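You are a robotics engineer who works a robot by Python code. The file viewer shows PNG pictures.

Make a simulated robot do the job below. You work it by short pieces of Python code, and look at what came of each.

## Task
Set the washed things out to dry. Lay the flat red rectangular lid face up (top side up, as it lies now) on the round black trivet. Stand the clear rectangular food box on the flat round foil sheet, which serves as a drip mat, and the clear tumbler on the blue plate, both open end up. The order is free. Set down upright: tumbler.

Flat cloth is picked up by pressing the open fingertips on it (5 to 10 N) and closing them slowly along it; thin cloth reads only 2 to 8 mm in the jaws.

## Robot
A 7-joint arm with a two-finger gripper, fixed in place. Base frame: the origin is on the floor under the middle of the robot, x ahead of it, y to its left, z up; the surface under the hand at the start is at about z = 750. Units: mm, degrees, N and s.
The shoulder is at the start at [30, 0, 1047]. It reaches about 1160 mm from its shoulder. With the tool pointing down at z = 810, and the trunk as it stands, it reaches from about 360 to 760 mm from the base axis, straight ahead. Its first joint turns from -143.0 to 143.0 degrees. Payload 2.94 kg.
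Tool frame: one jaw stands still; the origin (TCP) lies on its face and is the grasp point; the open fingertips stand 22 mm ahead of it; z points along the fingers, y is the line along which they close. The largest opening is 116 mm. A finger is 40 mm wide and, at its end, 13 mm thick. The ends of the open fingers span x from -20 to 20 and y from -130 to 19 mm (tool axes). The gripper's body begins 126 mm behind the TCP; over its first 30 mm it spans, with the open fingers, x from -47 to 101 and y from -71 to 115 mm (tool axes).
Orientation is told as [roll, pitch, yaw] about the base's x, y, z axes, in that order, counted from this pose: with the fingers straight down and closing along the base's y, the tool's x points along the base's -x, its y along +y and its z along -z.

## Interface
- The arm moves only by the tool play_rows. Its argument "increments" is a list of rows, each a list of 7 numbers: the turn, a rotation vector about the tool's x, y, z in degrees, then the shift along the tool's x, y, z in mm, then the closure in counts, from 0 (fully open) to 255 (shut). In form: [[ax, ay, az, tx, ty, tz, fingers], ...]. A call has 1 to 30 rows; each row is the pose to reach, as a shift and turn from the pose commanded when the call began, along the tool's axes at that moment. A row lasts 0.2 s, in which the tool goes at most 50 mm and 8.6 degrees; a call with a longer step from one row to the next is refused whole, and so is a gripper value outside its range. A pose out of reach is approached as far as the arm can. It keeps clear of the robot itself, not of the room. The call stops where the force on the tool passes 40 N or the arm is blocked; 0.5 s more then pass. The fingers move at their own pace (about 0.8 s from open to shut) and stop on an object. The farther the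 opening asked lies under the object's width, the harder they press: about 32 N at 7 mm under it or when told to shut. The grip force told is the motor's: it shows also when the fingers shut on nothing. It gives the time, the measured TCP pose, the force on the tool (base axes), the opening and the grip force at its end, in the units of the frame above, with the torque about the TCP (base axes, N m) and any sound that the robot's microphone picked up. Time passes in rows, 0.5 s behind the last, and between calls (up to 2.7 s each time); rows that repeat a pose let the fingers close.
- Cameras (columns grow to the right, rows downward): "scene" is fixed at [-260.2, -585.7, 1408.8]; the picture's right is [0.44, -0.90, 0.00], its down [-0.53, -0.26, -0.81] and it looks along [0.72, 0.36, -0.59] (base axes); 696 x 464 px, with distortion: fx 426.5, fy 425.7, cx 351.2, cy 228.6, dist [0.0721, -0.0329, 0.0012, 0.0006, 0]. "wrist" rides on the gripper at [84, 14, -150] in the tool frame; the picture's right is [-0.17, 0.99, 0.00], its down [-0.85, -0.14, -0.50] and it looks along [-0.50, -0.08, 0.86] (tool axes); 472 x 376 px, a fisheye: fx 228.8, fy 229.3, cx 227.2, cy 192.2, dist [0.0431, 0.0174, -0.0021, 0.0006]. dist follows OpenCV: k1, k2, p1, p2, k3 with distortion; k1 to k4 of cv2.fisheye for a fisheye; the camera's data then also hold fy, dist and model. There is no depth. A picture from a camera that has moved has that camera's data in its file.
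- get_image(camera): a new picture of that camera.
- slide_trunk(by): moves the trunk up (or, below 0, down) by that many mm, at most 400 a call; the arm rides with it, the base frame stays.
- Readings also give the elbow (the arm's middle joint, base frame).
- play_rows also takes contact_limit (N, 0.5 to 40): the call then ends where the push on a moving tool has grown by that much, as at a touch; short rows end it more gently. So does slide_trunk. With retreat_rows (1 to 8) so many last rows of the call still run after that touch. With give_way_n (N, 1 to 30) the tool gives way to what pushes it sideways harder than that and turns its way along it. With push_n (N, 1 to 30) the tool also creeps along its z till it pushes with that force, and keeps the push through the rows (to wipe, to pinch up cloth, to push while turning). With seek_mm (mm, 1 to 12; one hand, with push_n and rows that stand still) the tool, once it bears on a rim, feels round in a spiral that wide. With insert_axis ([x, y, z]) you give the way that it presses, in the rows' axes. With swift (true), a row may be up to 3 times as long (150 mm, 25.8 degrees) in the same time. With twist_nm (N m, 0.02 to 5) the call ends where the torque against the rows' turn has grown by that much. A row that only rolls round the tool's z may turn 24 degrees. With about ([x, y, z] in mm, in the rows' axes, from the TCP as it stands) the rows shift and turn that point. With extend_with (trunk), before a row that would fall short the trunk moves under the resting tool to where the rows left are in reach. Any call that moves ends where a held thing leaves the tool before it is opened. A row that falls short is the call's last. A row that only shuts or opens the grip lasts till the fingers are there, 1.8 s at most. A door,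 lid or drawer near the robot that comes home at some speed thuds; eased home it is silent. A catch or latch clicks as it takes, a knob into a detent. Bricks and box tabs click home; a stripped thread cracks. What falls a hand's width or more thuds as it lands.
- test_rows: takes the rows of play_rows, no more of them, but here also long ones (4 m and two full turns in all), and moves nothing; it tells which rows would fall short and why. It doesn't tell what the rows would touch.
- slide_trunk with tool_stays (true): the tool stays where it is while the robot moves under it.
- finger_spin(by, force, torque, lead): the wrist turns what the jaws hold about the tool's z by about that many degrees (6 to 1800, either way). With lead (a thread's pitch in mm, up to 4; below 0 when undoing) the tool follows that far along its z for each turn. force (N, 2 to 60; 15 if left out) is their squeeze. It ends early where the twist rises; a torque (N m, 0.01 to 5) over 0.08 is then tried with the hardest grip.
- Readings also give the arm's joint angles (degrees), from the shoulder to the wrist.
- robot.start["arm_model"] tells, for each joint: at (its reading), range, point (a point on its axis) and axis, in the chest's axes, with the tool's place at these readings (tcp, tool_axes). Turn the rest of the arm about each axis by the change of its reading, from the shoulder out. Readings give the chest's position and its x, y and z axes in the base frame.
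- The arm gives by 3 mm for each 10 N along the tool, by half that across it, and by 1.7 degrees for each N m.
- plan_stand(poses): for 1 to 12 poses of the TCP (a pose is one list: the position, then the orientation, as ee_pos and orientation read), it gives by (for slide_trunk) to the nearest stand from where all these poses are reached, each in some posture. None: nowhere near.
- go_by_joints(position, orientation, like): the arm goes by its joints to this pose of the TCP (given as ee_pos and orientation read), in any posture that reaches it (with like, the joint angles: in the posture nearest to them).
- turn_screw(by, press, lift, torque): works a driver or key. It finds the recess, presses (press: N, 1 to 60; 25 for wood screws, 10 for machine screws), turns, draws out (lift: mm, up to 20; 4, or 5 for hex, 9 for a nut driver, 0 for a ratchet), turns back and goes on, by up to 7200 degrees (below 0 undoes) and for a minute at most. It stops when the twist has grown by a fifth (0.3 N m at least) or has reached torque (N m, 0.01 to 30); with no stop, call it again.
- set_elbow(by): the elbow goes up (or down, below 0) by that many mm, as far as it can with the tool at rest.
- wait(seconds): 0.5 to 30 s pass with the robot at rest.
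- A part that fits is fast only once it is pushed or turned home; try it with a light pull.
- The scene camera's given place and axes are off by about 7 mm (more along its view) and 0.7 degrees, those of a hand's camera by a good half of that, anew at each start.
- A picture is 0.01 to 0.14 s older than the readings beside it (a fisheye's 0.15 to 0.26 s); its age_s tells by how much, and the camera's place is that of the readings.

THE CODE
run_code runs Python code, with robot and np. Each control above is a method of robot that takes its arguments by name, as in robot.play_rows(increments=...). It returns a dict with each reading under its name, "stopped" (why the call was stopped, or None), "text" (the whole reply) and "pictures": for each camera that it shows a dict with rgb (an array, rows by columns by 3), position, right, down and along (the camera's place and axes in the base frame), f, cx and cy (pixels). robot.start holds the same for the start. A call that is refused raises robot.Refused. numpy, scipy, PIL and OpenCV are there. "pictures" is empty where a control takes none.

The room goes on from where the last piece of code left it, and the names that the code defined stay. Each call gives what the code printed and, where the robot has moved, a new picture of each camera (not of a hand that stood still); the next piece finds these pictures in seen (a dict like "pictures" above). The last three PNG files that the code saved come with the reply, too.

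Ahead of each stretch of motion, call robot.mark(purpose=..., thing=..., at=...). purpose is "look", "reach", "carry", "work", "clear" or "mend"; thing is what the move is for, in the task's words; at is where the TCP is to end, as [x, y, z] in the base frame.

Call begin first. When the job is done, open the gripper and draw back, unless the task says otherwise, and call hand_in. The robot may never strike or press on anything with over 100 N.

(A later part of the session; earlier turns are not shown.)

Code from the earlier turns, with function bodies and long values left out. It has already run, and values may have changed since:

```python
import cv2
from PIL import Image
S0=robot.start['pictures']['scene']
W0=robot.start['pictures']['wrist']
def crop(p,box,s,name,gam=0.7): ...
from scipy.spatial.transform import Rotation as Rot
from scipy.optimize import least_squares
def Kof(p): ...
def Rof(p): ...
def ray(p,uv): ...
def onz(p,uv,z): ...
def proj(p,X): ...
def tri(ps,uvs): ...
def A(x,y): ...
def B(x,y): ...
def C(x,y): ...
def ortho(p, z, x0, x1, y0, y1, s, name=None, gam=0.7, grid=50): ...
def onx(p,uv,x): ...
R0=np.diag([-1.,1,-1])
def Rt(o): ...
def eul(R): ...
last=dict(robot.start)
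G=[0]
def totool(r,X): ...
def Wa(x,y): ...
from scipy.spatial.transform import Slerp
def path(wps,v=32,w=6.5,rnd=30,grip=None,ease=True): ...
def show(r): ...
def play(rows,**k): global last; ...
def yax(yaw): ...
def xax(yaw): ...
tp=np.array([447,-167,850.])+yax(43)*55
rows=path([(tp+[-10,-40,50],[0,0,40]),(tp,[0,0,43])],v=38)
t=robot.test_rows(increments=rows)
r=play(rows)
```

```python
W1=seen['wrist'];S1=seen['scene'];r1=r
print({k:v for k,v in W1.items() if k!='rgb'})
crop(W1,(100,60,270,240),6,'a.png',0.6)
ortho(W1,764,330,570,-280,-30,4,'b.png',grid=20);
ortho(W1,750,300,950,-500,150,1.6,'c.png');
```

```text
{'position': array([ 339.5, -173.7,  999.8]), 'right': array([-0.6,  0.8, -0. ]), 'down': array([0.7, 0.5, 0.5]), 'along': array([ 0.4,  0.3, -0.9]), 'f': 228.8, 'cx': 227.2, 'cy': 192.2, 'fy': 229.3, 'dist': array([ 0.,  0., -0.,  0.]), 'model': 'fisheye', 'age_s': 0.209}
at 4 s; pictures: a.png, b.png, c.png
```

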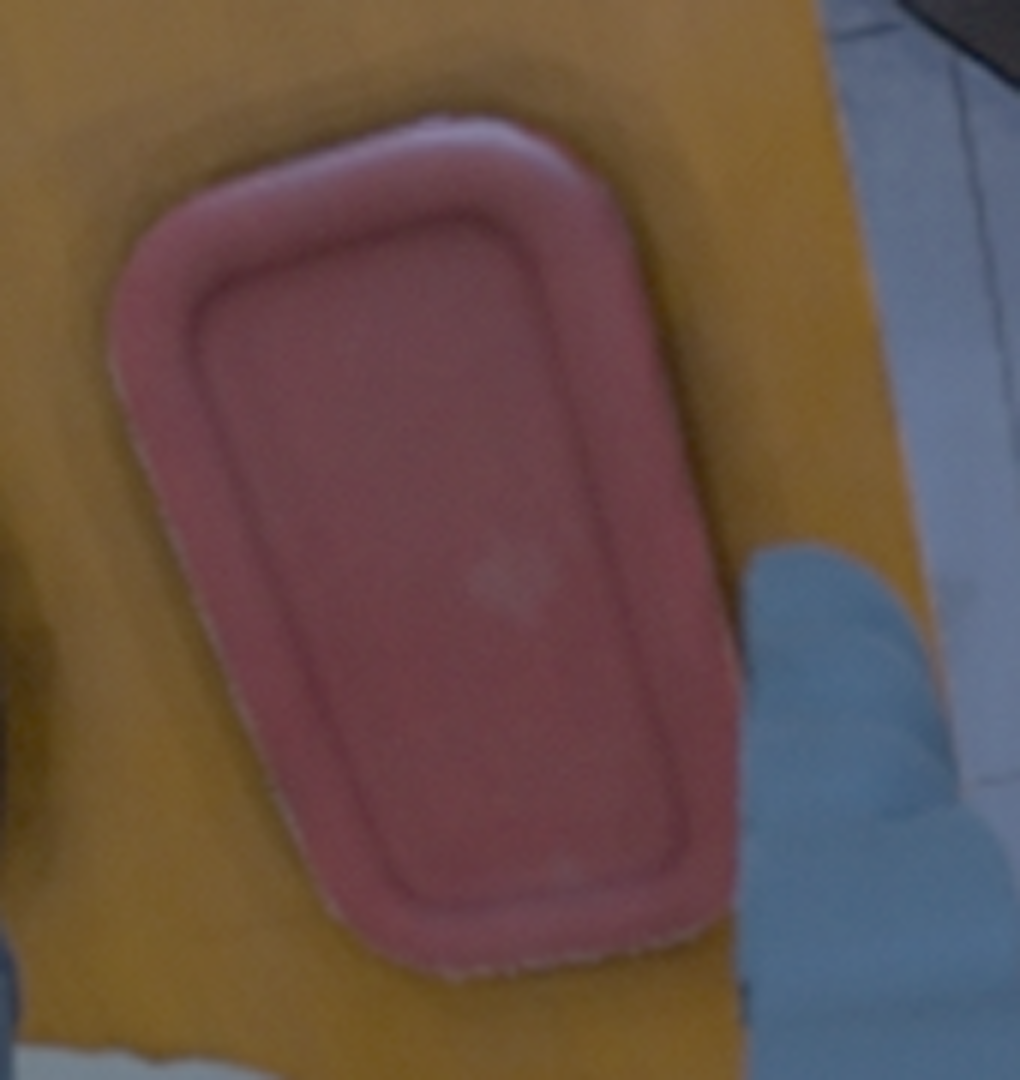

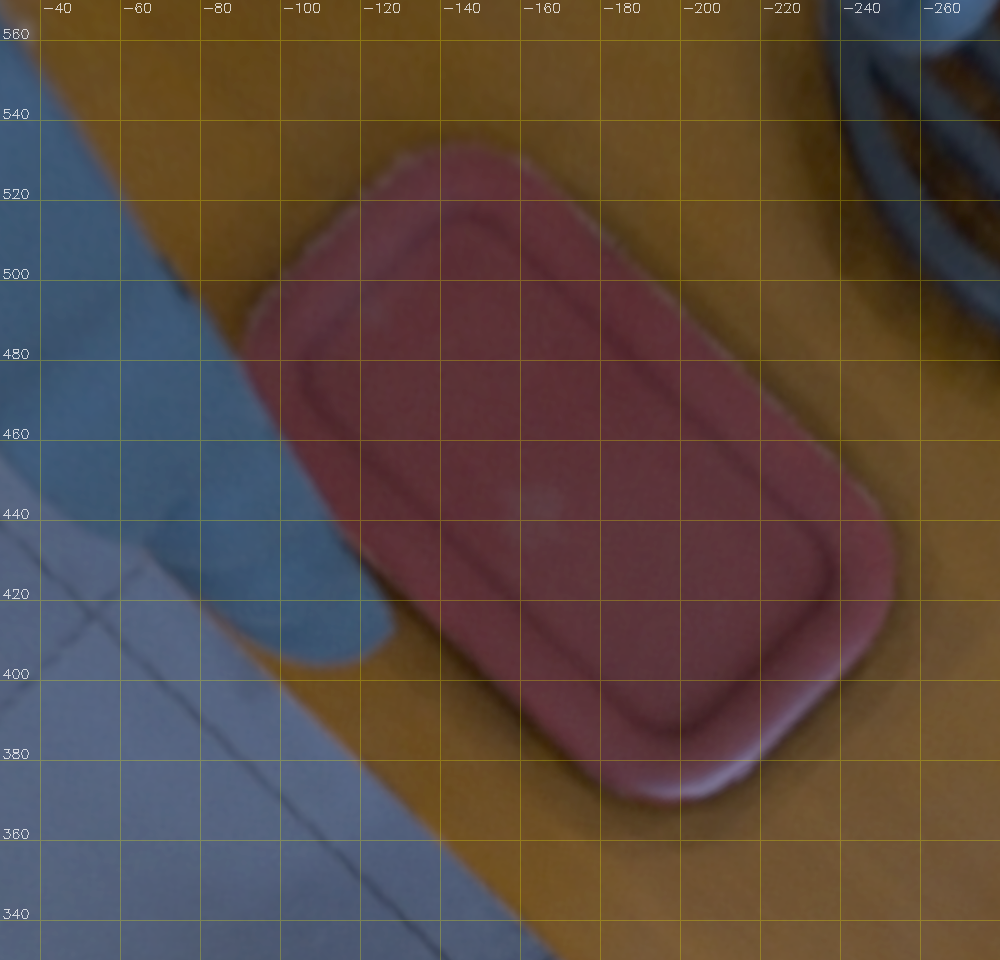

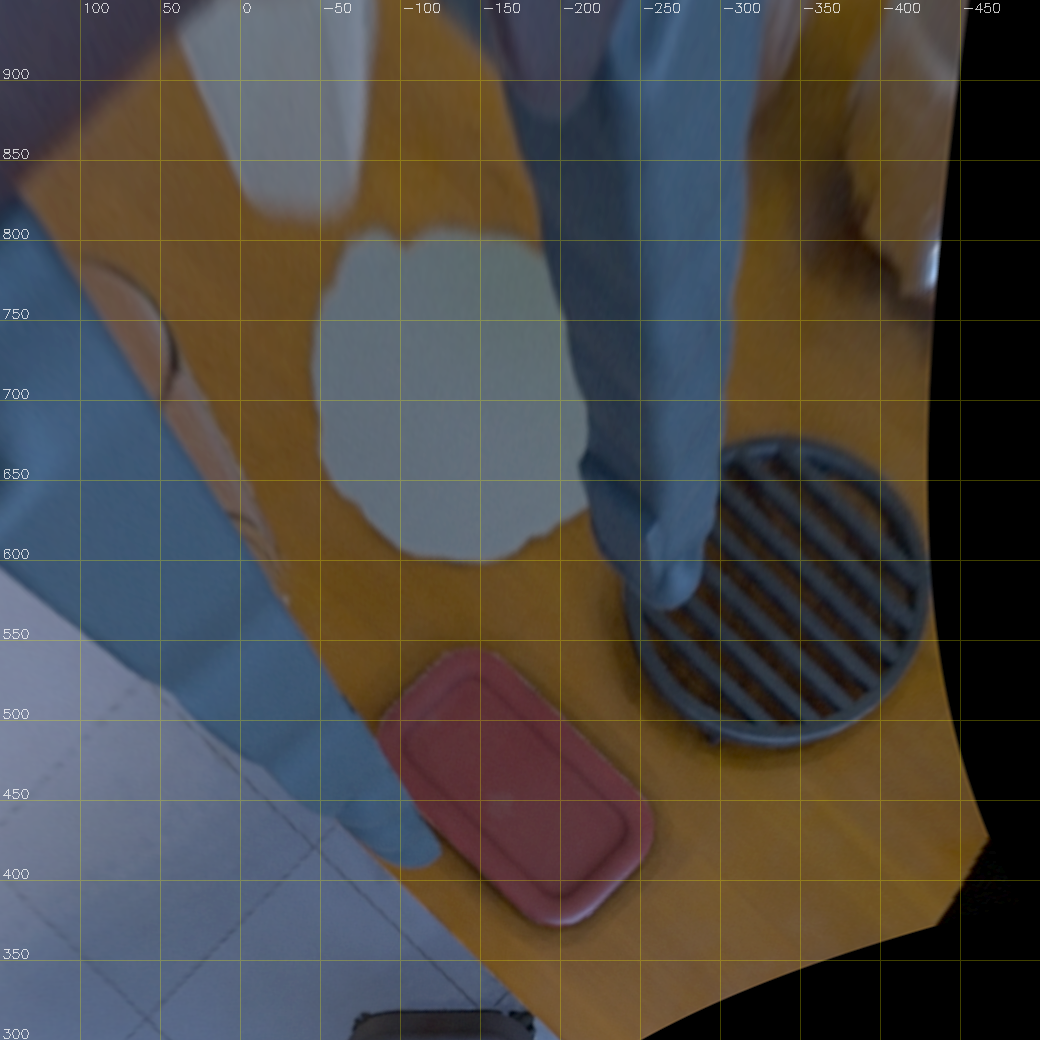

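```python
r0=robot.start
def O(p,z,x1,y1,s,px,py): return tuple(proj(p,[[x1-py/s,y1-px/s,z]])[0])
def D(x,y): return (100+(x+.5)/6-.5,60+(y+.5)/6-.5)
views={'S':(S0,None),'W0':(W0,r0),'W1':(W1,r1)}
feats={
 'spot':({'S':A(352,740),'W0':B(515,275),'W1':D(513,580)},None),
 'lidc':({'S':O(S0,764,570,-30,4,508,486),'W0':O(W0,764,570,-30,4,577,494),'W1':O(W1,764,570,-30,4,567,475)},None),
 'notch':({'S':A(590,346),'W0':B(445,832),'W1':O(W1,750,950,150,1.6,405,250)},750),
 'trivet':({'S':O(S0,750,950,450,1.1,831,401),'W0':O(W0,750,950,450,1.1,847,416),'W1':O(W1,750,950,150,1.6,776,589)},None),
 'foilc':({'S':O(S0,750,950,450,1.1,640,272),'W0':O(W0,750,950,450,1.1,660,281)},750),
 'tumb_b':({'S':A(198,485),'W0':B(695,503)},None),
 'tumb_t':({'S':A(183,323),'W0':B(808,592)},None),
 'corner':({'S':C(77,187),'W0':B(852,645)},750),
 'plate':({'S':O(S0,750,950,450,1.1,927,779),'W0':O(W0,750,950,450,1.1,940,799)},None),
}
def corr(p,r,q):
    p2=dict(p)
    if r is None: dR=Rot.from_rotvec(np.radians(q[3:6])).as_matrix();dp=q[:3]
    else:
        R=Rt(r['orientation']);dR=R@Rot.from_rotvec(np.radians(q[9:12])).as_matrix()@R.T;dp=R@q[6:9]
    p2['position']=np.array(p['position'])+dp
    for k in('right','down','along'):p2[k]=dR@np.array(p[k])
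    return p2
def BA(tool_obs=()):
    names=list(feats);X0=[tri([views[v][0] for v in feats[n][0]],list(feats[n][0].values()))[0] for n in names]
    def res(q):
        cams={v:corr(p,r,q) for v,(p,r) in views.items()};out=[q[:3]/6,q[3:6]/.6,q[6:9]/3,q[9:12]/.35,[(q[12]-750)/3]]
        for i,n in enumerate(names):
            X=q[13+3*i:16+3*i]
            for v,uv in feats[n][0].items(): out.append((proj(cams[v],X)[0]-uv)/.6)
            if feats[n][1] is not None: out.append([(X[2]-q[12]-(feats[n][1]-750))/1.])
        for X,uv,sg in tool_obs: out.append((proj(cams['S'],X)[0]-uv)/sg)
        return np.concatenate(out)
    s=least_squares(res,np.r_[np.zeros(12),750,np.ravel(X0)]);q=s.x
    sd=np.sqrt(np.diag(np.linalg.inv(s.jac.T@s.jac)))
    print('cost',s.cost,'scene',q[:3],np.round(q[3:6],2).tolist(),'wrist',q[6:9],np.round(q[9:12],2).tolist(),'table',q[12],sd[6:9])
    for i,n in enumerate(names): print(n,q[13+3*i:16+3*i],sd[13+3*i:16+3*i])
    return q
Q=BA()
def marks(p,X,box,s,name,gam=.6):
    im=p['rgb'][box[1]:box[3],box[0]:box[2]];im=(255*(im/255.)**gam).astype(np.uint8)
    im=cv2.resize(im,None,fx=s,fy=s,interpolation=cv2.INTER_CUBIC)
    for u in proj(p,X):
        cv2.circle(im,(int(round((u[0]-box[0]+.5)*s-.5)),int(round((u[1]-box[1]+.5)*s-.5))),2,(255,255,0),-1)
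    Image.fromarray(im).save(name)
def fromtool(r,X): return np.array(X,float)@Rt(r['orientation']).T+r['ee_pos']
F=[[x,y,22] for x in(-20,20) for y in (6,19)]+[[x,y,4] for x in(-20,20) for y in (-117,-130)]+[[0,0,0],[84,14,-150],[21,-50,-118]]
marks(corr(S0,None,Q),fromtool(r0,F),(400,70,600,270),5,'a.png')
marks(corr(S1,None,Q),fromtool(r1,F),(220,120,380,280),6,'b.png')
marks(corr(W1,r1,Q),fromtool(r1,F[:9]+F[10:]),(30,130,310,350),4,'c.png')
```

```text
cost 3.1207883297174814 scene [ 2.1 -0.2 -2.4] [-0.19, -0.03, -0.54] wrist [-1.7  2.2 -0.7] [-0.15, -0.26, 0.17] table 749.9488266269764 [2.5 2.4 2.4]
spot [ 442.8 -159.1  761.8] [3.8 2.6 3.3]
lidc [ 452.5 -168.   762.6] [3.8 2.6 3.3]
notch [798.1 -99.6 749.9] [6.6 4.2 2.6]
trivet [ 567.8 -322.7  764.1] [4.4 2.9 2.9]
foilc [ 703.4 -145.3  750. ] [5.7 4.2 2.7]
tumb_b [580.5   1.1 760.5] [6.1 5.8 4.9]
tumb_t [579.5   0.1 845.8] [5.8 5.8 4.2]
corner [738.6 243.3 749.9] [6.4 6.2 2.7]
plate [ 229.4 -405.8  768.9] [2.7 2.3 4.2]
at 4 s; pictures: a.png, b.png, c.png
```

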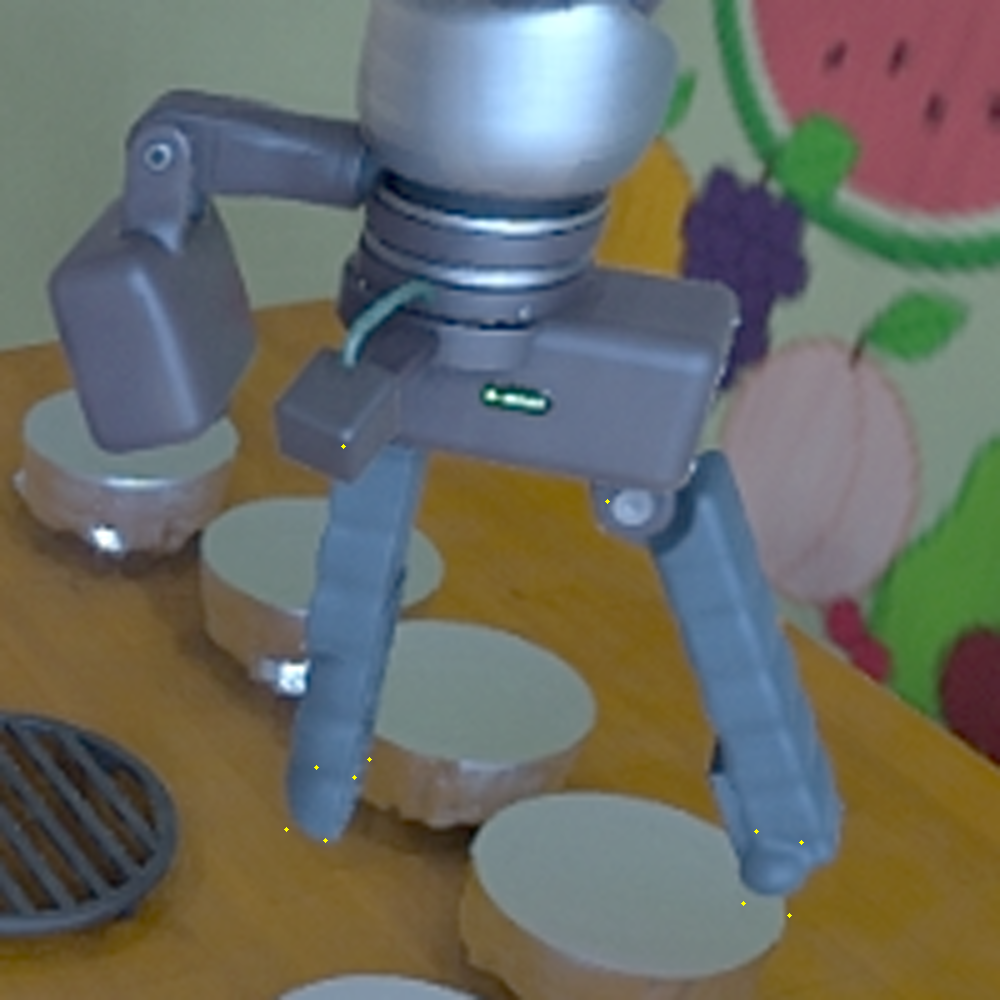

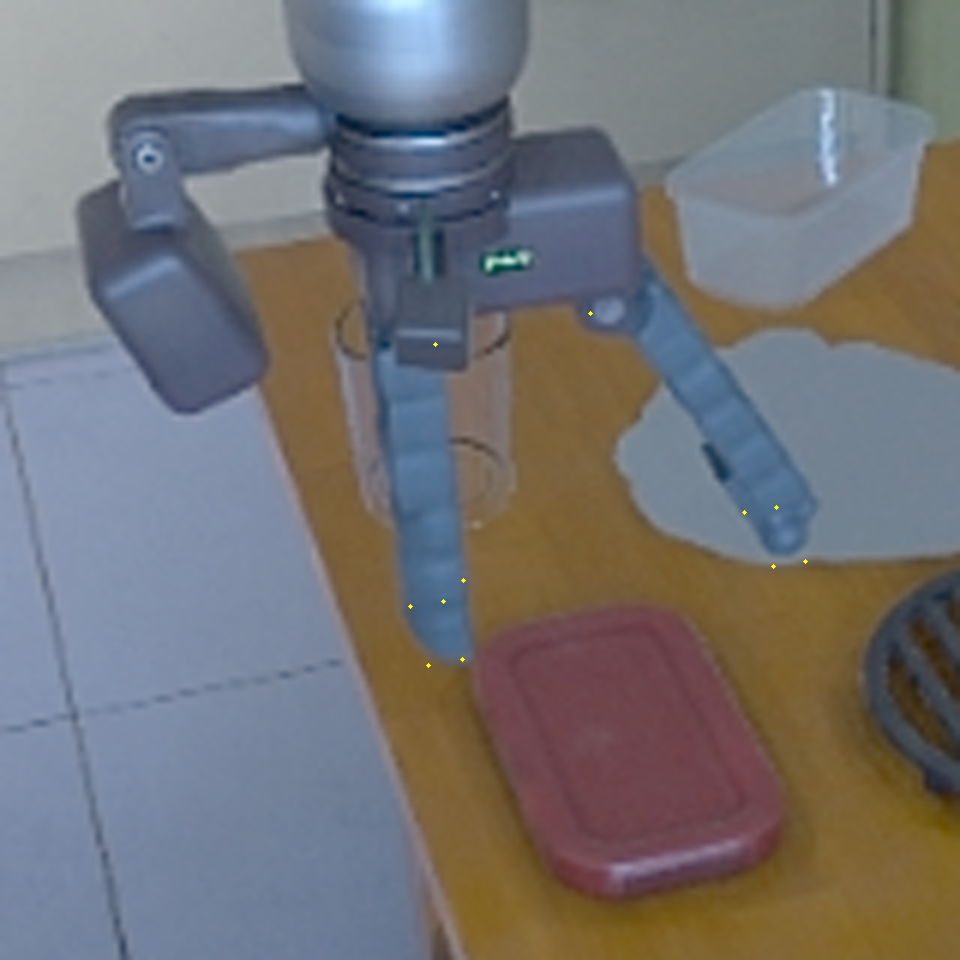

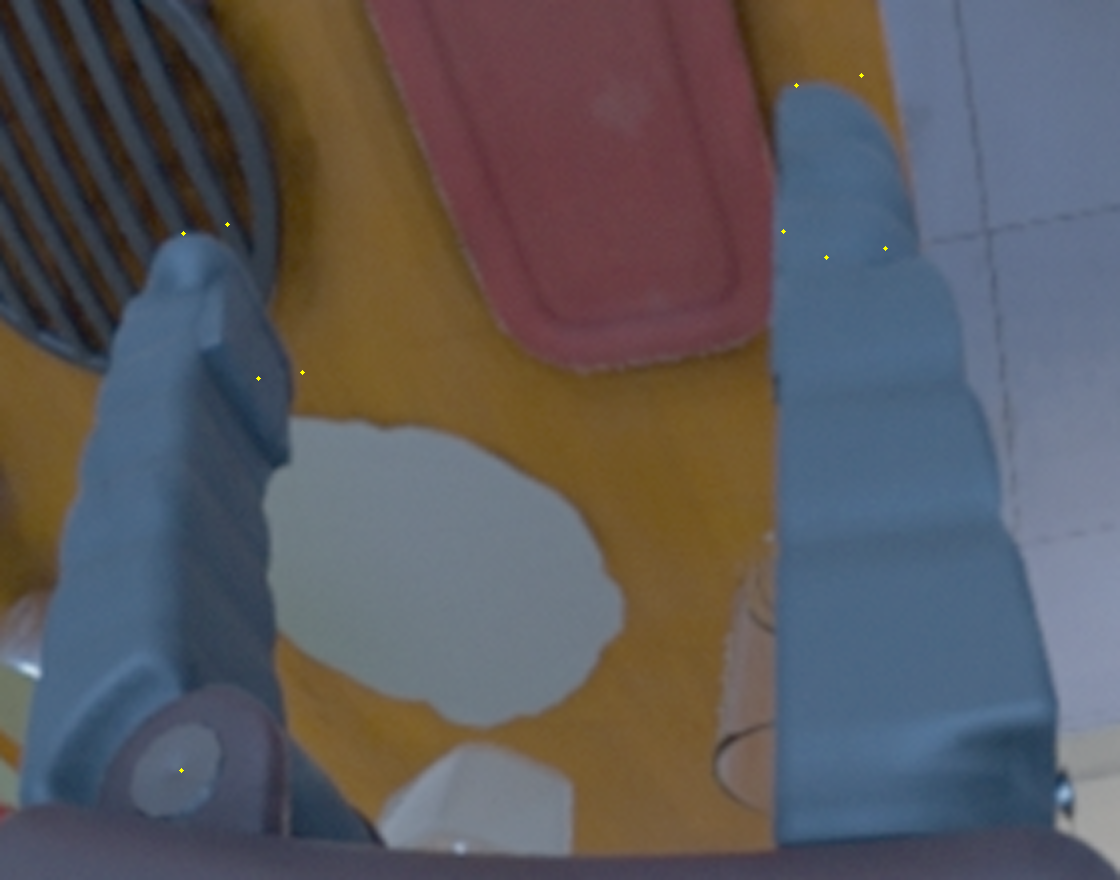

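```python
def cr(x0,y0,s): return lambda x,y:(x0+(x+.5)/s-.5,y0+(y+.5)/s-.5)
a_=cr(400,70,5);b_=cr(220,120,6);c_=cr(30,130,4)
tfe={'pivot':[('S',r0,a_(630,507)),('S',r1,b_(608,312)),('W1',r1,c_(175,770))],
 'ball':[('S',r0,a_(770,870)),('S',r1,b_(785,533)),('W1',r1,c_(186,264))],
 'led':[('S',r0,a_(516,399)),('S',r1,b_(507,260))],
 'hinge':[('S',r0,a_(158,156)),('S',r1,b_(148,158))],
 'padtop':[('S',r0,a_(716,775)),('S',r1,b_(722,478)),('W1',r1,c_(212,347))]}
T0s={'pivot':[21,-50,-118],'ball':[14,-123,-3],'led':[30,-20,-150],'hinge':[20,110,-210],'padtop':[17,-95,-39]}
def BA2(tz=(750,3)):
    names=list(feats);X0=[tri([views[v][0] for v in feats[n][0]],list(feats[n][0].values()))[0] for n in names];tn=list(tfe);N=13+3*len(names)
    def res(q):
        cams={v:corr(p,r,q) for v,(p,r) in views.items()};out=[q[:3]/6,q[3:6]/.6,q[6:9]/3,q[9:12]/.35,[(q[12]-tz[0])/tz[1]]]
        for i,n in enumerate(names):
            X=q[13+3*i:16+3*i]
            for v,uv in feats[n][0].items(): out.append((proj(cams[v],X)[0]-uv)/.6)
            if feats[n][1] is not None: out.append([(X[2]-q[12]-(feats[n][1]-750))/1.])
        for i,n in enumerate(tn):
            X=q[N+3*i:N+3+3*i]
            for v,r,uv in tfe[n]: out.append((proj(cams[v],fromtool(r,X))[0]-uv)/.6)
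            if n=='ball': out.append([(X[0]-13.5)/1.5,(X[1]+123.5)/1.5])
        return np.concatenate(out)
    s=least_squares(res,np.r_[np.zeros(12),750,np.ravel(X0),np.ravel([T0s[n] for n in tn])]);q=s.x
    sd=np.sqrt(np.diag(np.linalg.inv(s.jac.T@s.jac)))
    print('cost',s.cost,'scene',q[:3],np.round(q[3:6],2).tolist(),'wrist',q[6:9],np.round(q[9:12],2).tolist(),'table',q[12],sd[6:9])
    for i,n in enumerate(names+tn): print(n,q[13+3*i:16+3*i],sd[13+3*i:16+3*i])
    return q
Q=BA2()
W1c=corr(W1,r1,Q)
# lid outline in a frame of yaw 43
for nm,pts in dict(right=[(655,330),(690,460),(728,640)],left=[(130,430),(200,610),(290,830)],near=[(230,178),(350,138)],far=[(520,968),(640,947)]).items():
    X=onz(W1c,[D(*p) for p in pts],759);print(nm,np.c_[X@xax(43),X@yax(43)].round(1).tolist())
print('tcp',np.array(r1['ee_pos'])@xax(43),np.array(r1['ee_pos'])@yax(43))
crop(S0,(295,215,360,275),16,'a.png',.6)
```

```text
cost 5.508977010550715 scene [ 0.1 -2.8 -0.2] [-0.15, -0.08, -0.46] wrist [-4.2  1.4 -0.8] [-0.18, -0.38, 0.03] table 749.2978816548174 [1.4 1.6 2.2]
spot [ 446.2 -157.2  760.1] [2.1 1.5 3. ]
lidc [ 456.  -166.1  761. ] [2.1 1.5 2.9]
notch [803.3 -96.7 749.2] [4.7 2.7 2.5]
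trivet [ 572.4 -321.7  762.6] [2.5 1.7 2.7]
foilc [ 707.7 -143.3  749.4] [4.3 3.  2.6]
tumb_b [584.6   4.4 759.1] [5.  5.  4.8]
tumb_t [583.3   3.3 845. ] [4.7 4.8 4. ]
corner [742.7 248.  749.2] [4.8 4.9 2.6]
plate [ 232.2 -405.7  766. ] [1.6 1.5 3.4]
pivot [  12.1  -57.9 -115.1] [1.8 1.7 2.4]
ball [  14.4 -123.2   -7.6] [1.3 1.3 2.5]
led [  23.5  -21.8 -146.2] [6.5 1.8 4. ]
hinge [  12.9   90.5 -194.3] [5.4 2.1 3.2]
padtop [  10.2 -101.   -34.4] [1.6 1.6 2.6]
right [[177.9, -383.8], [202.6, -382.2], [239.0, -381.7]]
left [[174.9, -486.0], [213.4, -484.2], [265.7, -482.5]]
near [[134.8, -452.2], [133.6, -429.0]]
far [[309.2, -442.0], [307.7, -414.0]]
tcp 213.6356183494931 -371.638429891783
at 4 s; pictures: a.png
```

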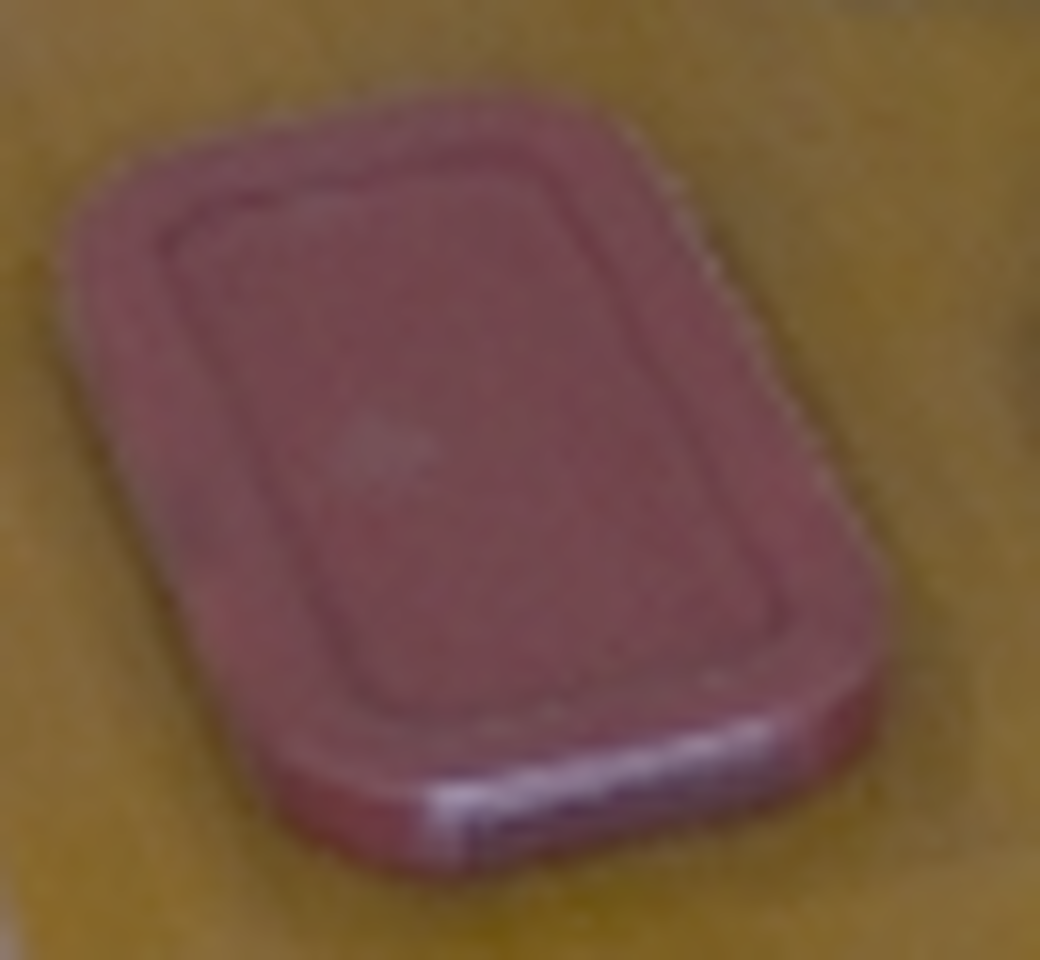

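```python
LC=np.array([456.7,-166.2,0])
gp=LC+yax(45)*54+[0,0,772]
robot.mark(purpose='reach',thing='red lid',at=gp.tolist())
r=play(path([(gp+[0,0,22],[7,0,45])],v=20));r2=r
```

```text
time: 5.4
ee_pos: [417.9, -129.0, 794.4]
orientation: [7.1, -0.1, 45.2]
force: [0.0, 0.1, -0.3]
torque: [-0.02, -0.04, 0.01]
finger_gap: 116.0
finger_force: 0.2
joint angles: [17.6, 17.2, 5.8, 28.6, -13.7, 6.9, -58.3]
elbow: [395.1, -157.8, 1319.5]
joints allow a turn about the tool's z of: [280.0, -140.0]
trunk travel left (down, up): [-225.0, 265.0]
chest position: [2.0, -0.6, 1129.6]
chest axes: [[1.0, 0.0, -0.0017], [0.0, 1.0, 0.0007], [0.0017, -0.0007, 1.0]]
at 5 s; pictures: scene, wrist
```

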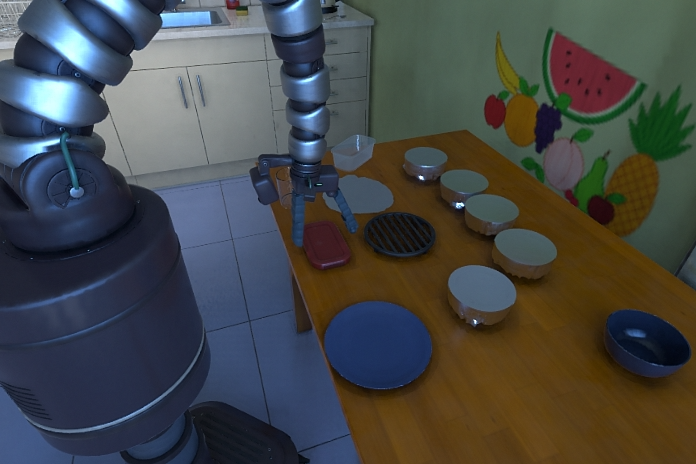

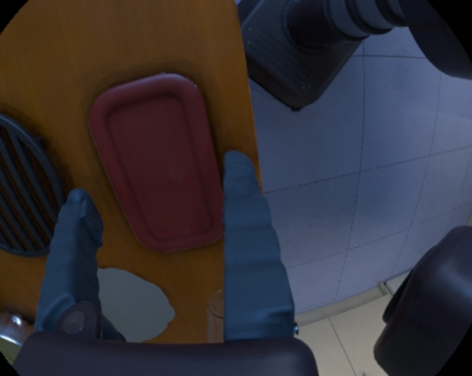

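```python
W2=seen['wrist'];S2=seen['scene']
W2c=corr(W2,r2,Q)
def rrect(c,yaw,L,W,rad,z,n=6):
    P=[]
    for k,(sx,sy) in enumerate([(1,1),(-1,1),(-1,-1),(1,-1)]):
        for a in np.radians(np.linspace(0,90,n)+90*k):
            P.append((sx*(L/2-rad)+rad*np.cos(a),sy*(W/2-rad)+rad*np.sin(a)))
    for t in np.linspace(-1,1,9)[1:-1]:
        P+= [(t*(L/2-rad),W/2),(t*(L/2-rad),-W/2)]
    for t in (-.5,0,.5): P+=[(L/2,t*(W/2-rad)),(-L/2,t*(W/2-rad))]
    return np.array([[c[0],c[1],z]+u*xax(yaw)+v*yax(yaw) for u,v in P])
marks(W2c,rrect(LC,45,174,101,24,759),(40,40,300,280),4,'a.png')
marks(corr(S2,None,Q),rrect(LC,45,174,101,24,759),(270,180,390,290),9,'b.png')
```

```text
at 5 s; pictures: a.png, b.png
```

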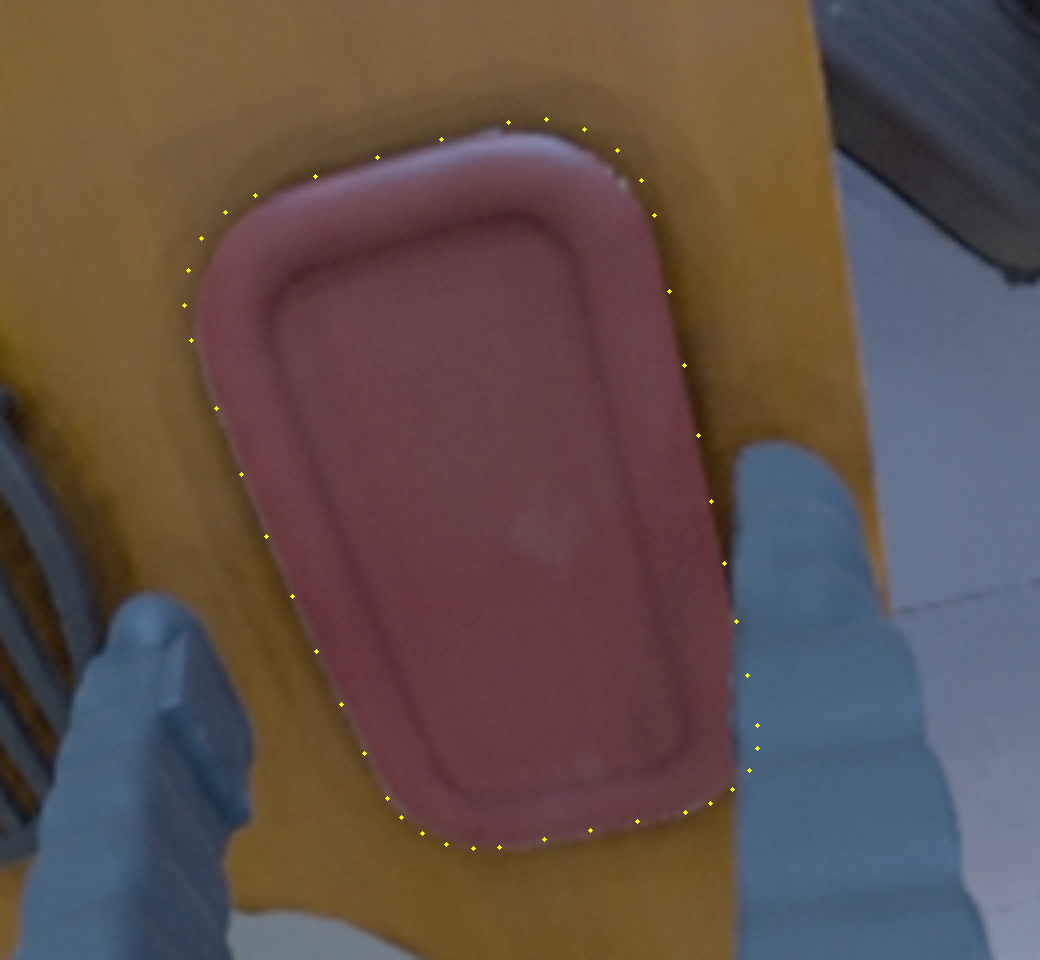

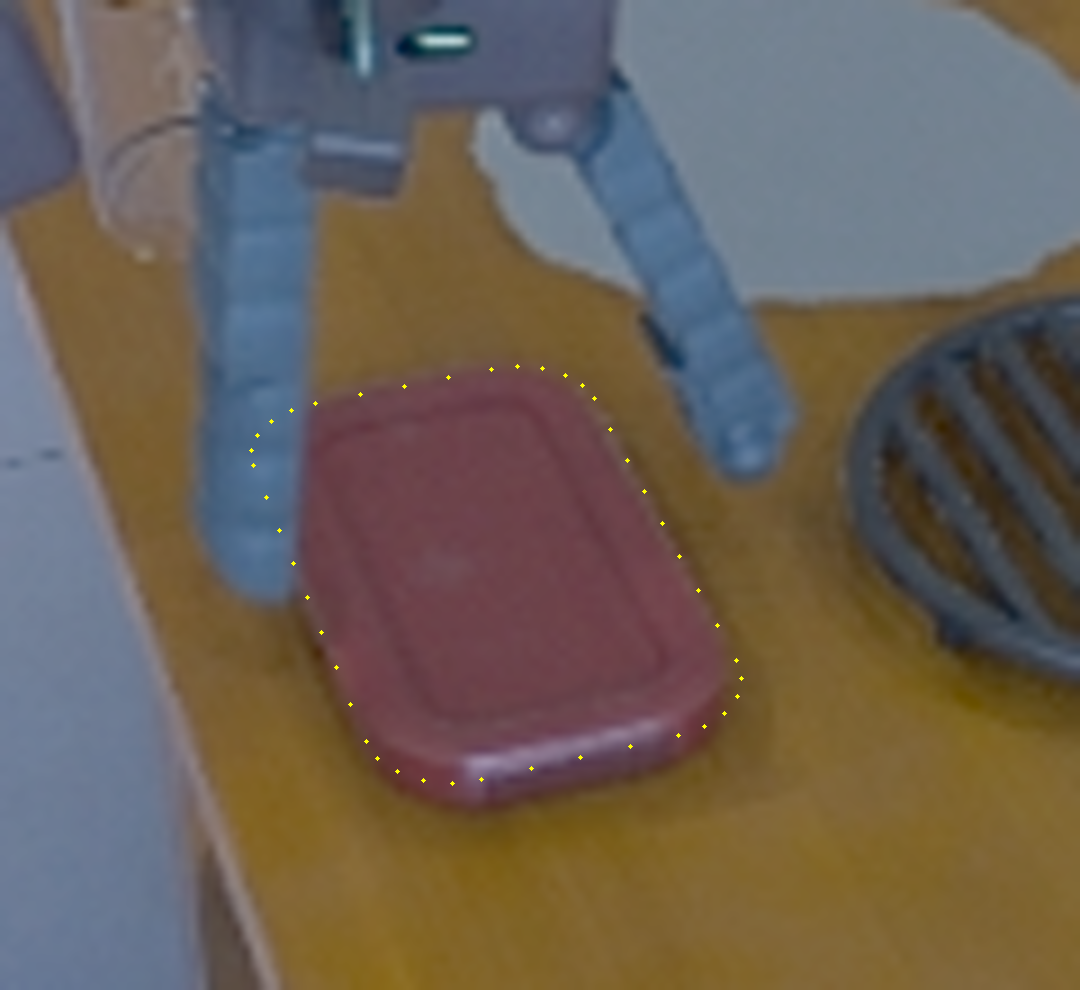

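```python
def line(d,n,grip=None):
    Rc=Rt(last['orientation']);d=Rc.T@np.array(d,float);g=G[0] if grip is None else grip
    return [[0,0,0,*map(float,d*(i+1)/n),float(g)] for i in range(n)]
def vert(zs,grip=None,xy=(0,0)):
    Rc=Rt(last['orientation']);g=G[0] if grip is None else grip
    return [[0,0,0,*map(float,Rc.T@np.array([xy[0],xy[1],z])),float(g)] for z in zs]
z0=last['ee_pos'][2]
zs=[790,785,780,776.5,774.5,773,771.5,770,768.5,767,765.5]
r=play(vert([z-z0 for z in zs]),contact_limit=3)
```

```text
time: 7.6
ee_pos: [420.2, -128.2, 772.4]
orientation: [7.0, -0.1, 45.2]
force: [-0.1, -0.2, 0.6]
torque: [0.01, 0.02, -0.04]
finger_gap: 116.0
finger_force: 0.0
joint angles: [17.4, 18.3, 5.9, 28.3, -14.3, 6.1, -57.9]
elbow: [397.6, -158.7, 1294.5]
joints allow a turn about the tool's z of: [280.0, -140.0]
trunk travel left (down, up): [-224.0, 266.0]
chest position: [2.0, -0.7, 1129.5]
chest axes: [[1.0, 0.0, -0.0017], [0.0, 1.0, 0.0008], [0.0017, -0.0008, 1.0]]
stopped in row 9: the force on the tool changed by as much as was asked; the commanded pose now lies on the row's line, as far along as the tool got
at 8 s; pictures: scene, wrist
```

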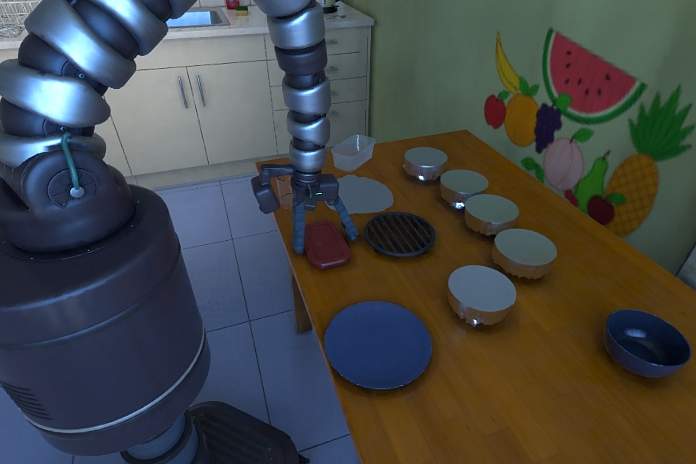

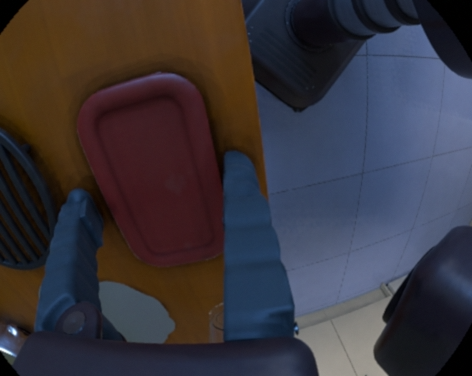

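```python
r3=r;W3=seen['wrist'];S3=seen['scene']
rows=[vert([0.4],grip=g)[0] for g in (12,22,32,42,50,50)]
r=play(rows)
crop(robot.get_image(camera='scene')['pictures']['scene'],(270,180,390,290),9,'b.png',.6)
```

```text
time: 9.6
ee_pos: [420.6, -127.8, 772.9]
orientation: [7.0, 0.0, 45.0]
force: [-0.3, -0.2, -0.1]
mean force: [-0.02, -0.09, 1.07]
torque: [0.04, -0.01, -0.02]
finger_gap: 97.5
finger_force: 18.8
joint angles: [17.3, 18.3, 5.8, 28.3, -14.2, 6.1, -57.7]
elbow: [402.2, -159.7, 1297.6]
joints allow a turn about the tool's z of: [280.0, -140.0]
trunk travel left (down, up): [-224.0, 266.0]
chest position: [1.9, -0.6, 1129.6]
chest axes: [[1.0, 0.0, -0.0017], [0.0, 1.0, 0.0007], [0.0017, -0.0007, 1.0]]
at 10 s; pictures: scene, wrist, b.png
```

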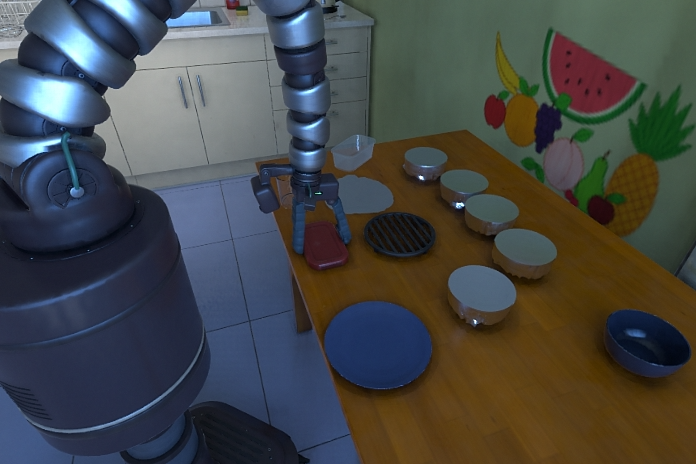

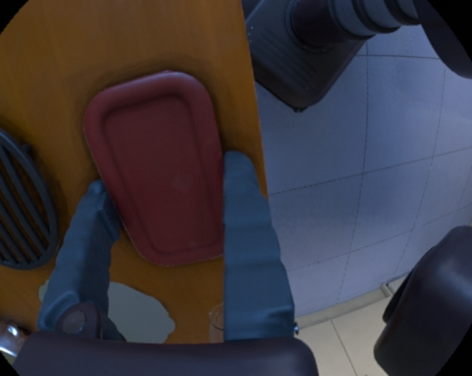

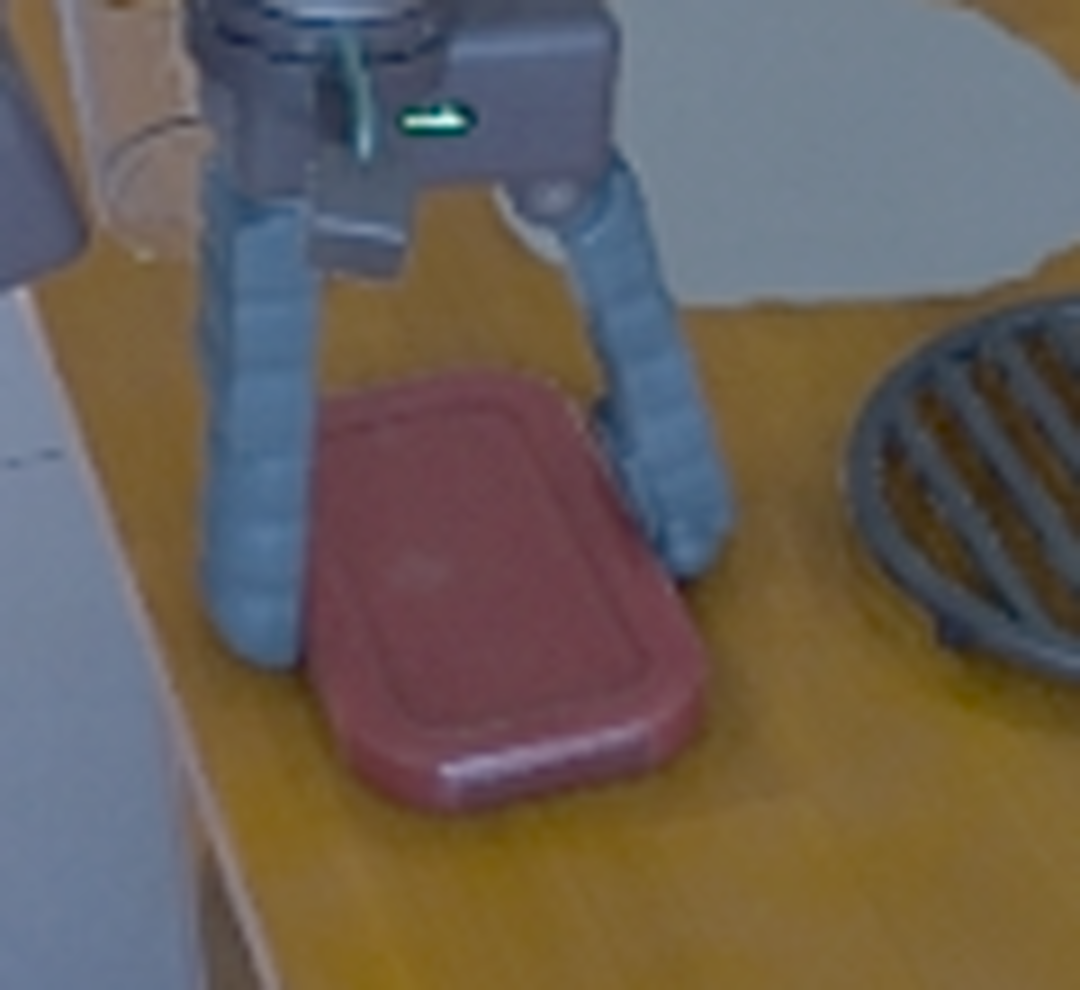

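```python
Q=BA2(tz=(750.7,1))
cur=np.array(last['ee_pos']);off=cur-np.array([454.6,-161.8,0]);off[2]=0
TC=np.array([Q[13+9],Q[13+10],0]);print(TC)
tp=TC+off+[0,0,803]
robot.mark(purpose='carry',thing='red lid',at=(tp-[0,0,15]).tolist())
rows=path([(cur+[0,0,52],[7,0,45]),(tp+[0,0,22],[7,0,45]),(tp,[7,0,45])],v=22,rnd=25)
print(len(rows));r=play(rows);r4=r
```

```text
cost 5.636129076070346 scene [ 0.1 -3.   0.1] [-0.14, -0.1, -0.45] wrist [-4.1  1.4 -1.3] [-0.18, -0.4, 0.02] table 750.5491573587492 [1.3 1.6 2. ]
spot [ 446.1 -157.2  760.8] [2.1 1.5 2.7]
lidc [ 455.9 -166.2  761.7] [2.1 1.5 2.7]
notch [802.6 -96.8 750.4] [4.6 2.6 1.3]
trivet [ 572.4 -321.6  763.3] [2.5 1.7 2.4]
foilc [ 707.  -143.6  750.6] [4.1 3.  1.4]
tumb_b [584.3   4.3 760. ] [5.  5.  4.5]
tumb_t [583.    3.1 845.9] [4.7 4.8 3.7]
corner [742.  247.4 750.5] [4.6 4.8 1.4]
plate [ 232.2 -405.8  766.7] [1.6 1.5 3.2]
pivot [  12.2  -57.9 -115.8] [1.8 1.7 2.1]
ball [  14.4 -123.2   -8.2] [1.3 1.3 2.3]
led [  23.4  -21.8 -146.7] [6.5 1.8 3.8]
hinge [  12.9   90.5 -194.8] [5.4 2.1 3.1]
padtop [  10.3 -100.9  -35. ] [1.6 1.6 2.3]
[ 572.4 -321.6    0. ]
15
time: 13.1
ee_pos: [538.5, -287.7, 801.3]
orientation: [7.2, -0.1, 45.1]
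force: [-0.2, -0.1, 0.2]
torque: [0.0, -0.01, 0.01]
finger_gap: 97.5
finger_force: 19.3
joint angles: [11.6, 23.6, 15.1, 13.7, -10.4, 19.8, -79.1]
elbow: [425.4, -225.6, 1266.1]
joints allow a turn about the tool's z of: [260.0, -90.0]
trunk travel left (down, up): [-224.0, 266.0]
chest position: [2.6, -0.4, 1129.5]
chest axes: [[1.0, 0.0, -0.0021], [0.0, 1.0, 0.0012], [0.0021, -0.0012, 1.0]]
at 13 s; pictures: scene, wrist
```

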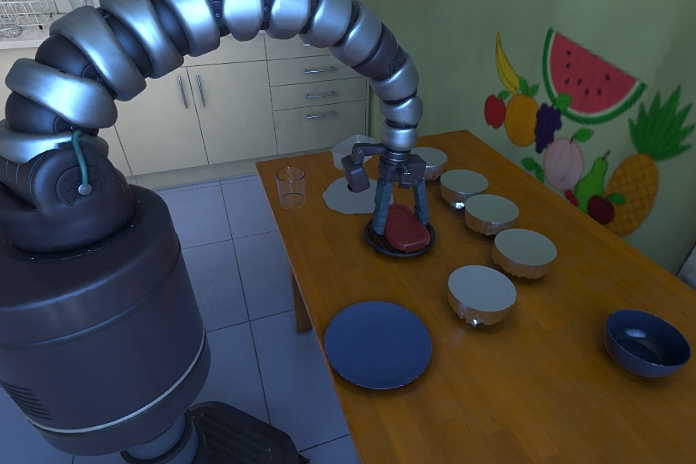

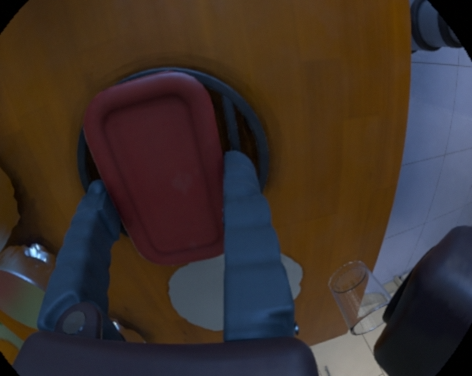

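```python
W4=seen['wrist'];S4=seen['scene'];W4c=corr(W4,r4,Q)
def circ(c,rad,z,n=48): a=np.linspace(0,2*np.pi,n,endpoint=False);return np.c_[c[0]+rad*np.cos(a),c[1]+rad*np.sin(a),np.full(n,z)]
lc=np.array(r4['ee_pos'])-off
marks(W4c,np.r_[circ(TC,90,763),rrect(lc,45,173,99,24,759+28.4)],(50,40,310,290),4,'a.png')
marks(corr(S0,None,Q),circ(TC,90,763),(350,195,450,275),10,'b.png')
crop(S4,(350,185,450,275),10,'c.png',.6)
```

```text
at 13 s; pictures: a.png, b.png, c.png
```

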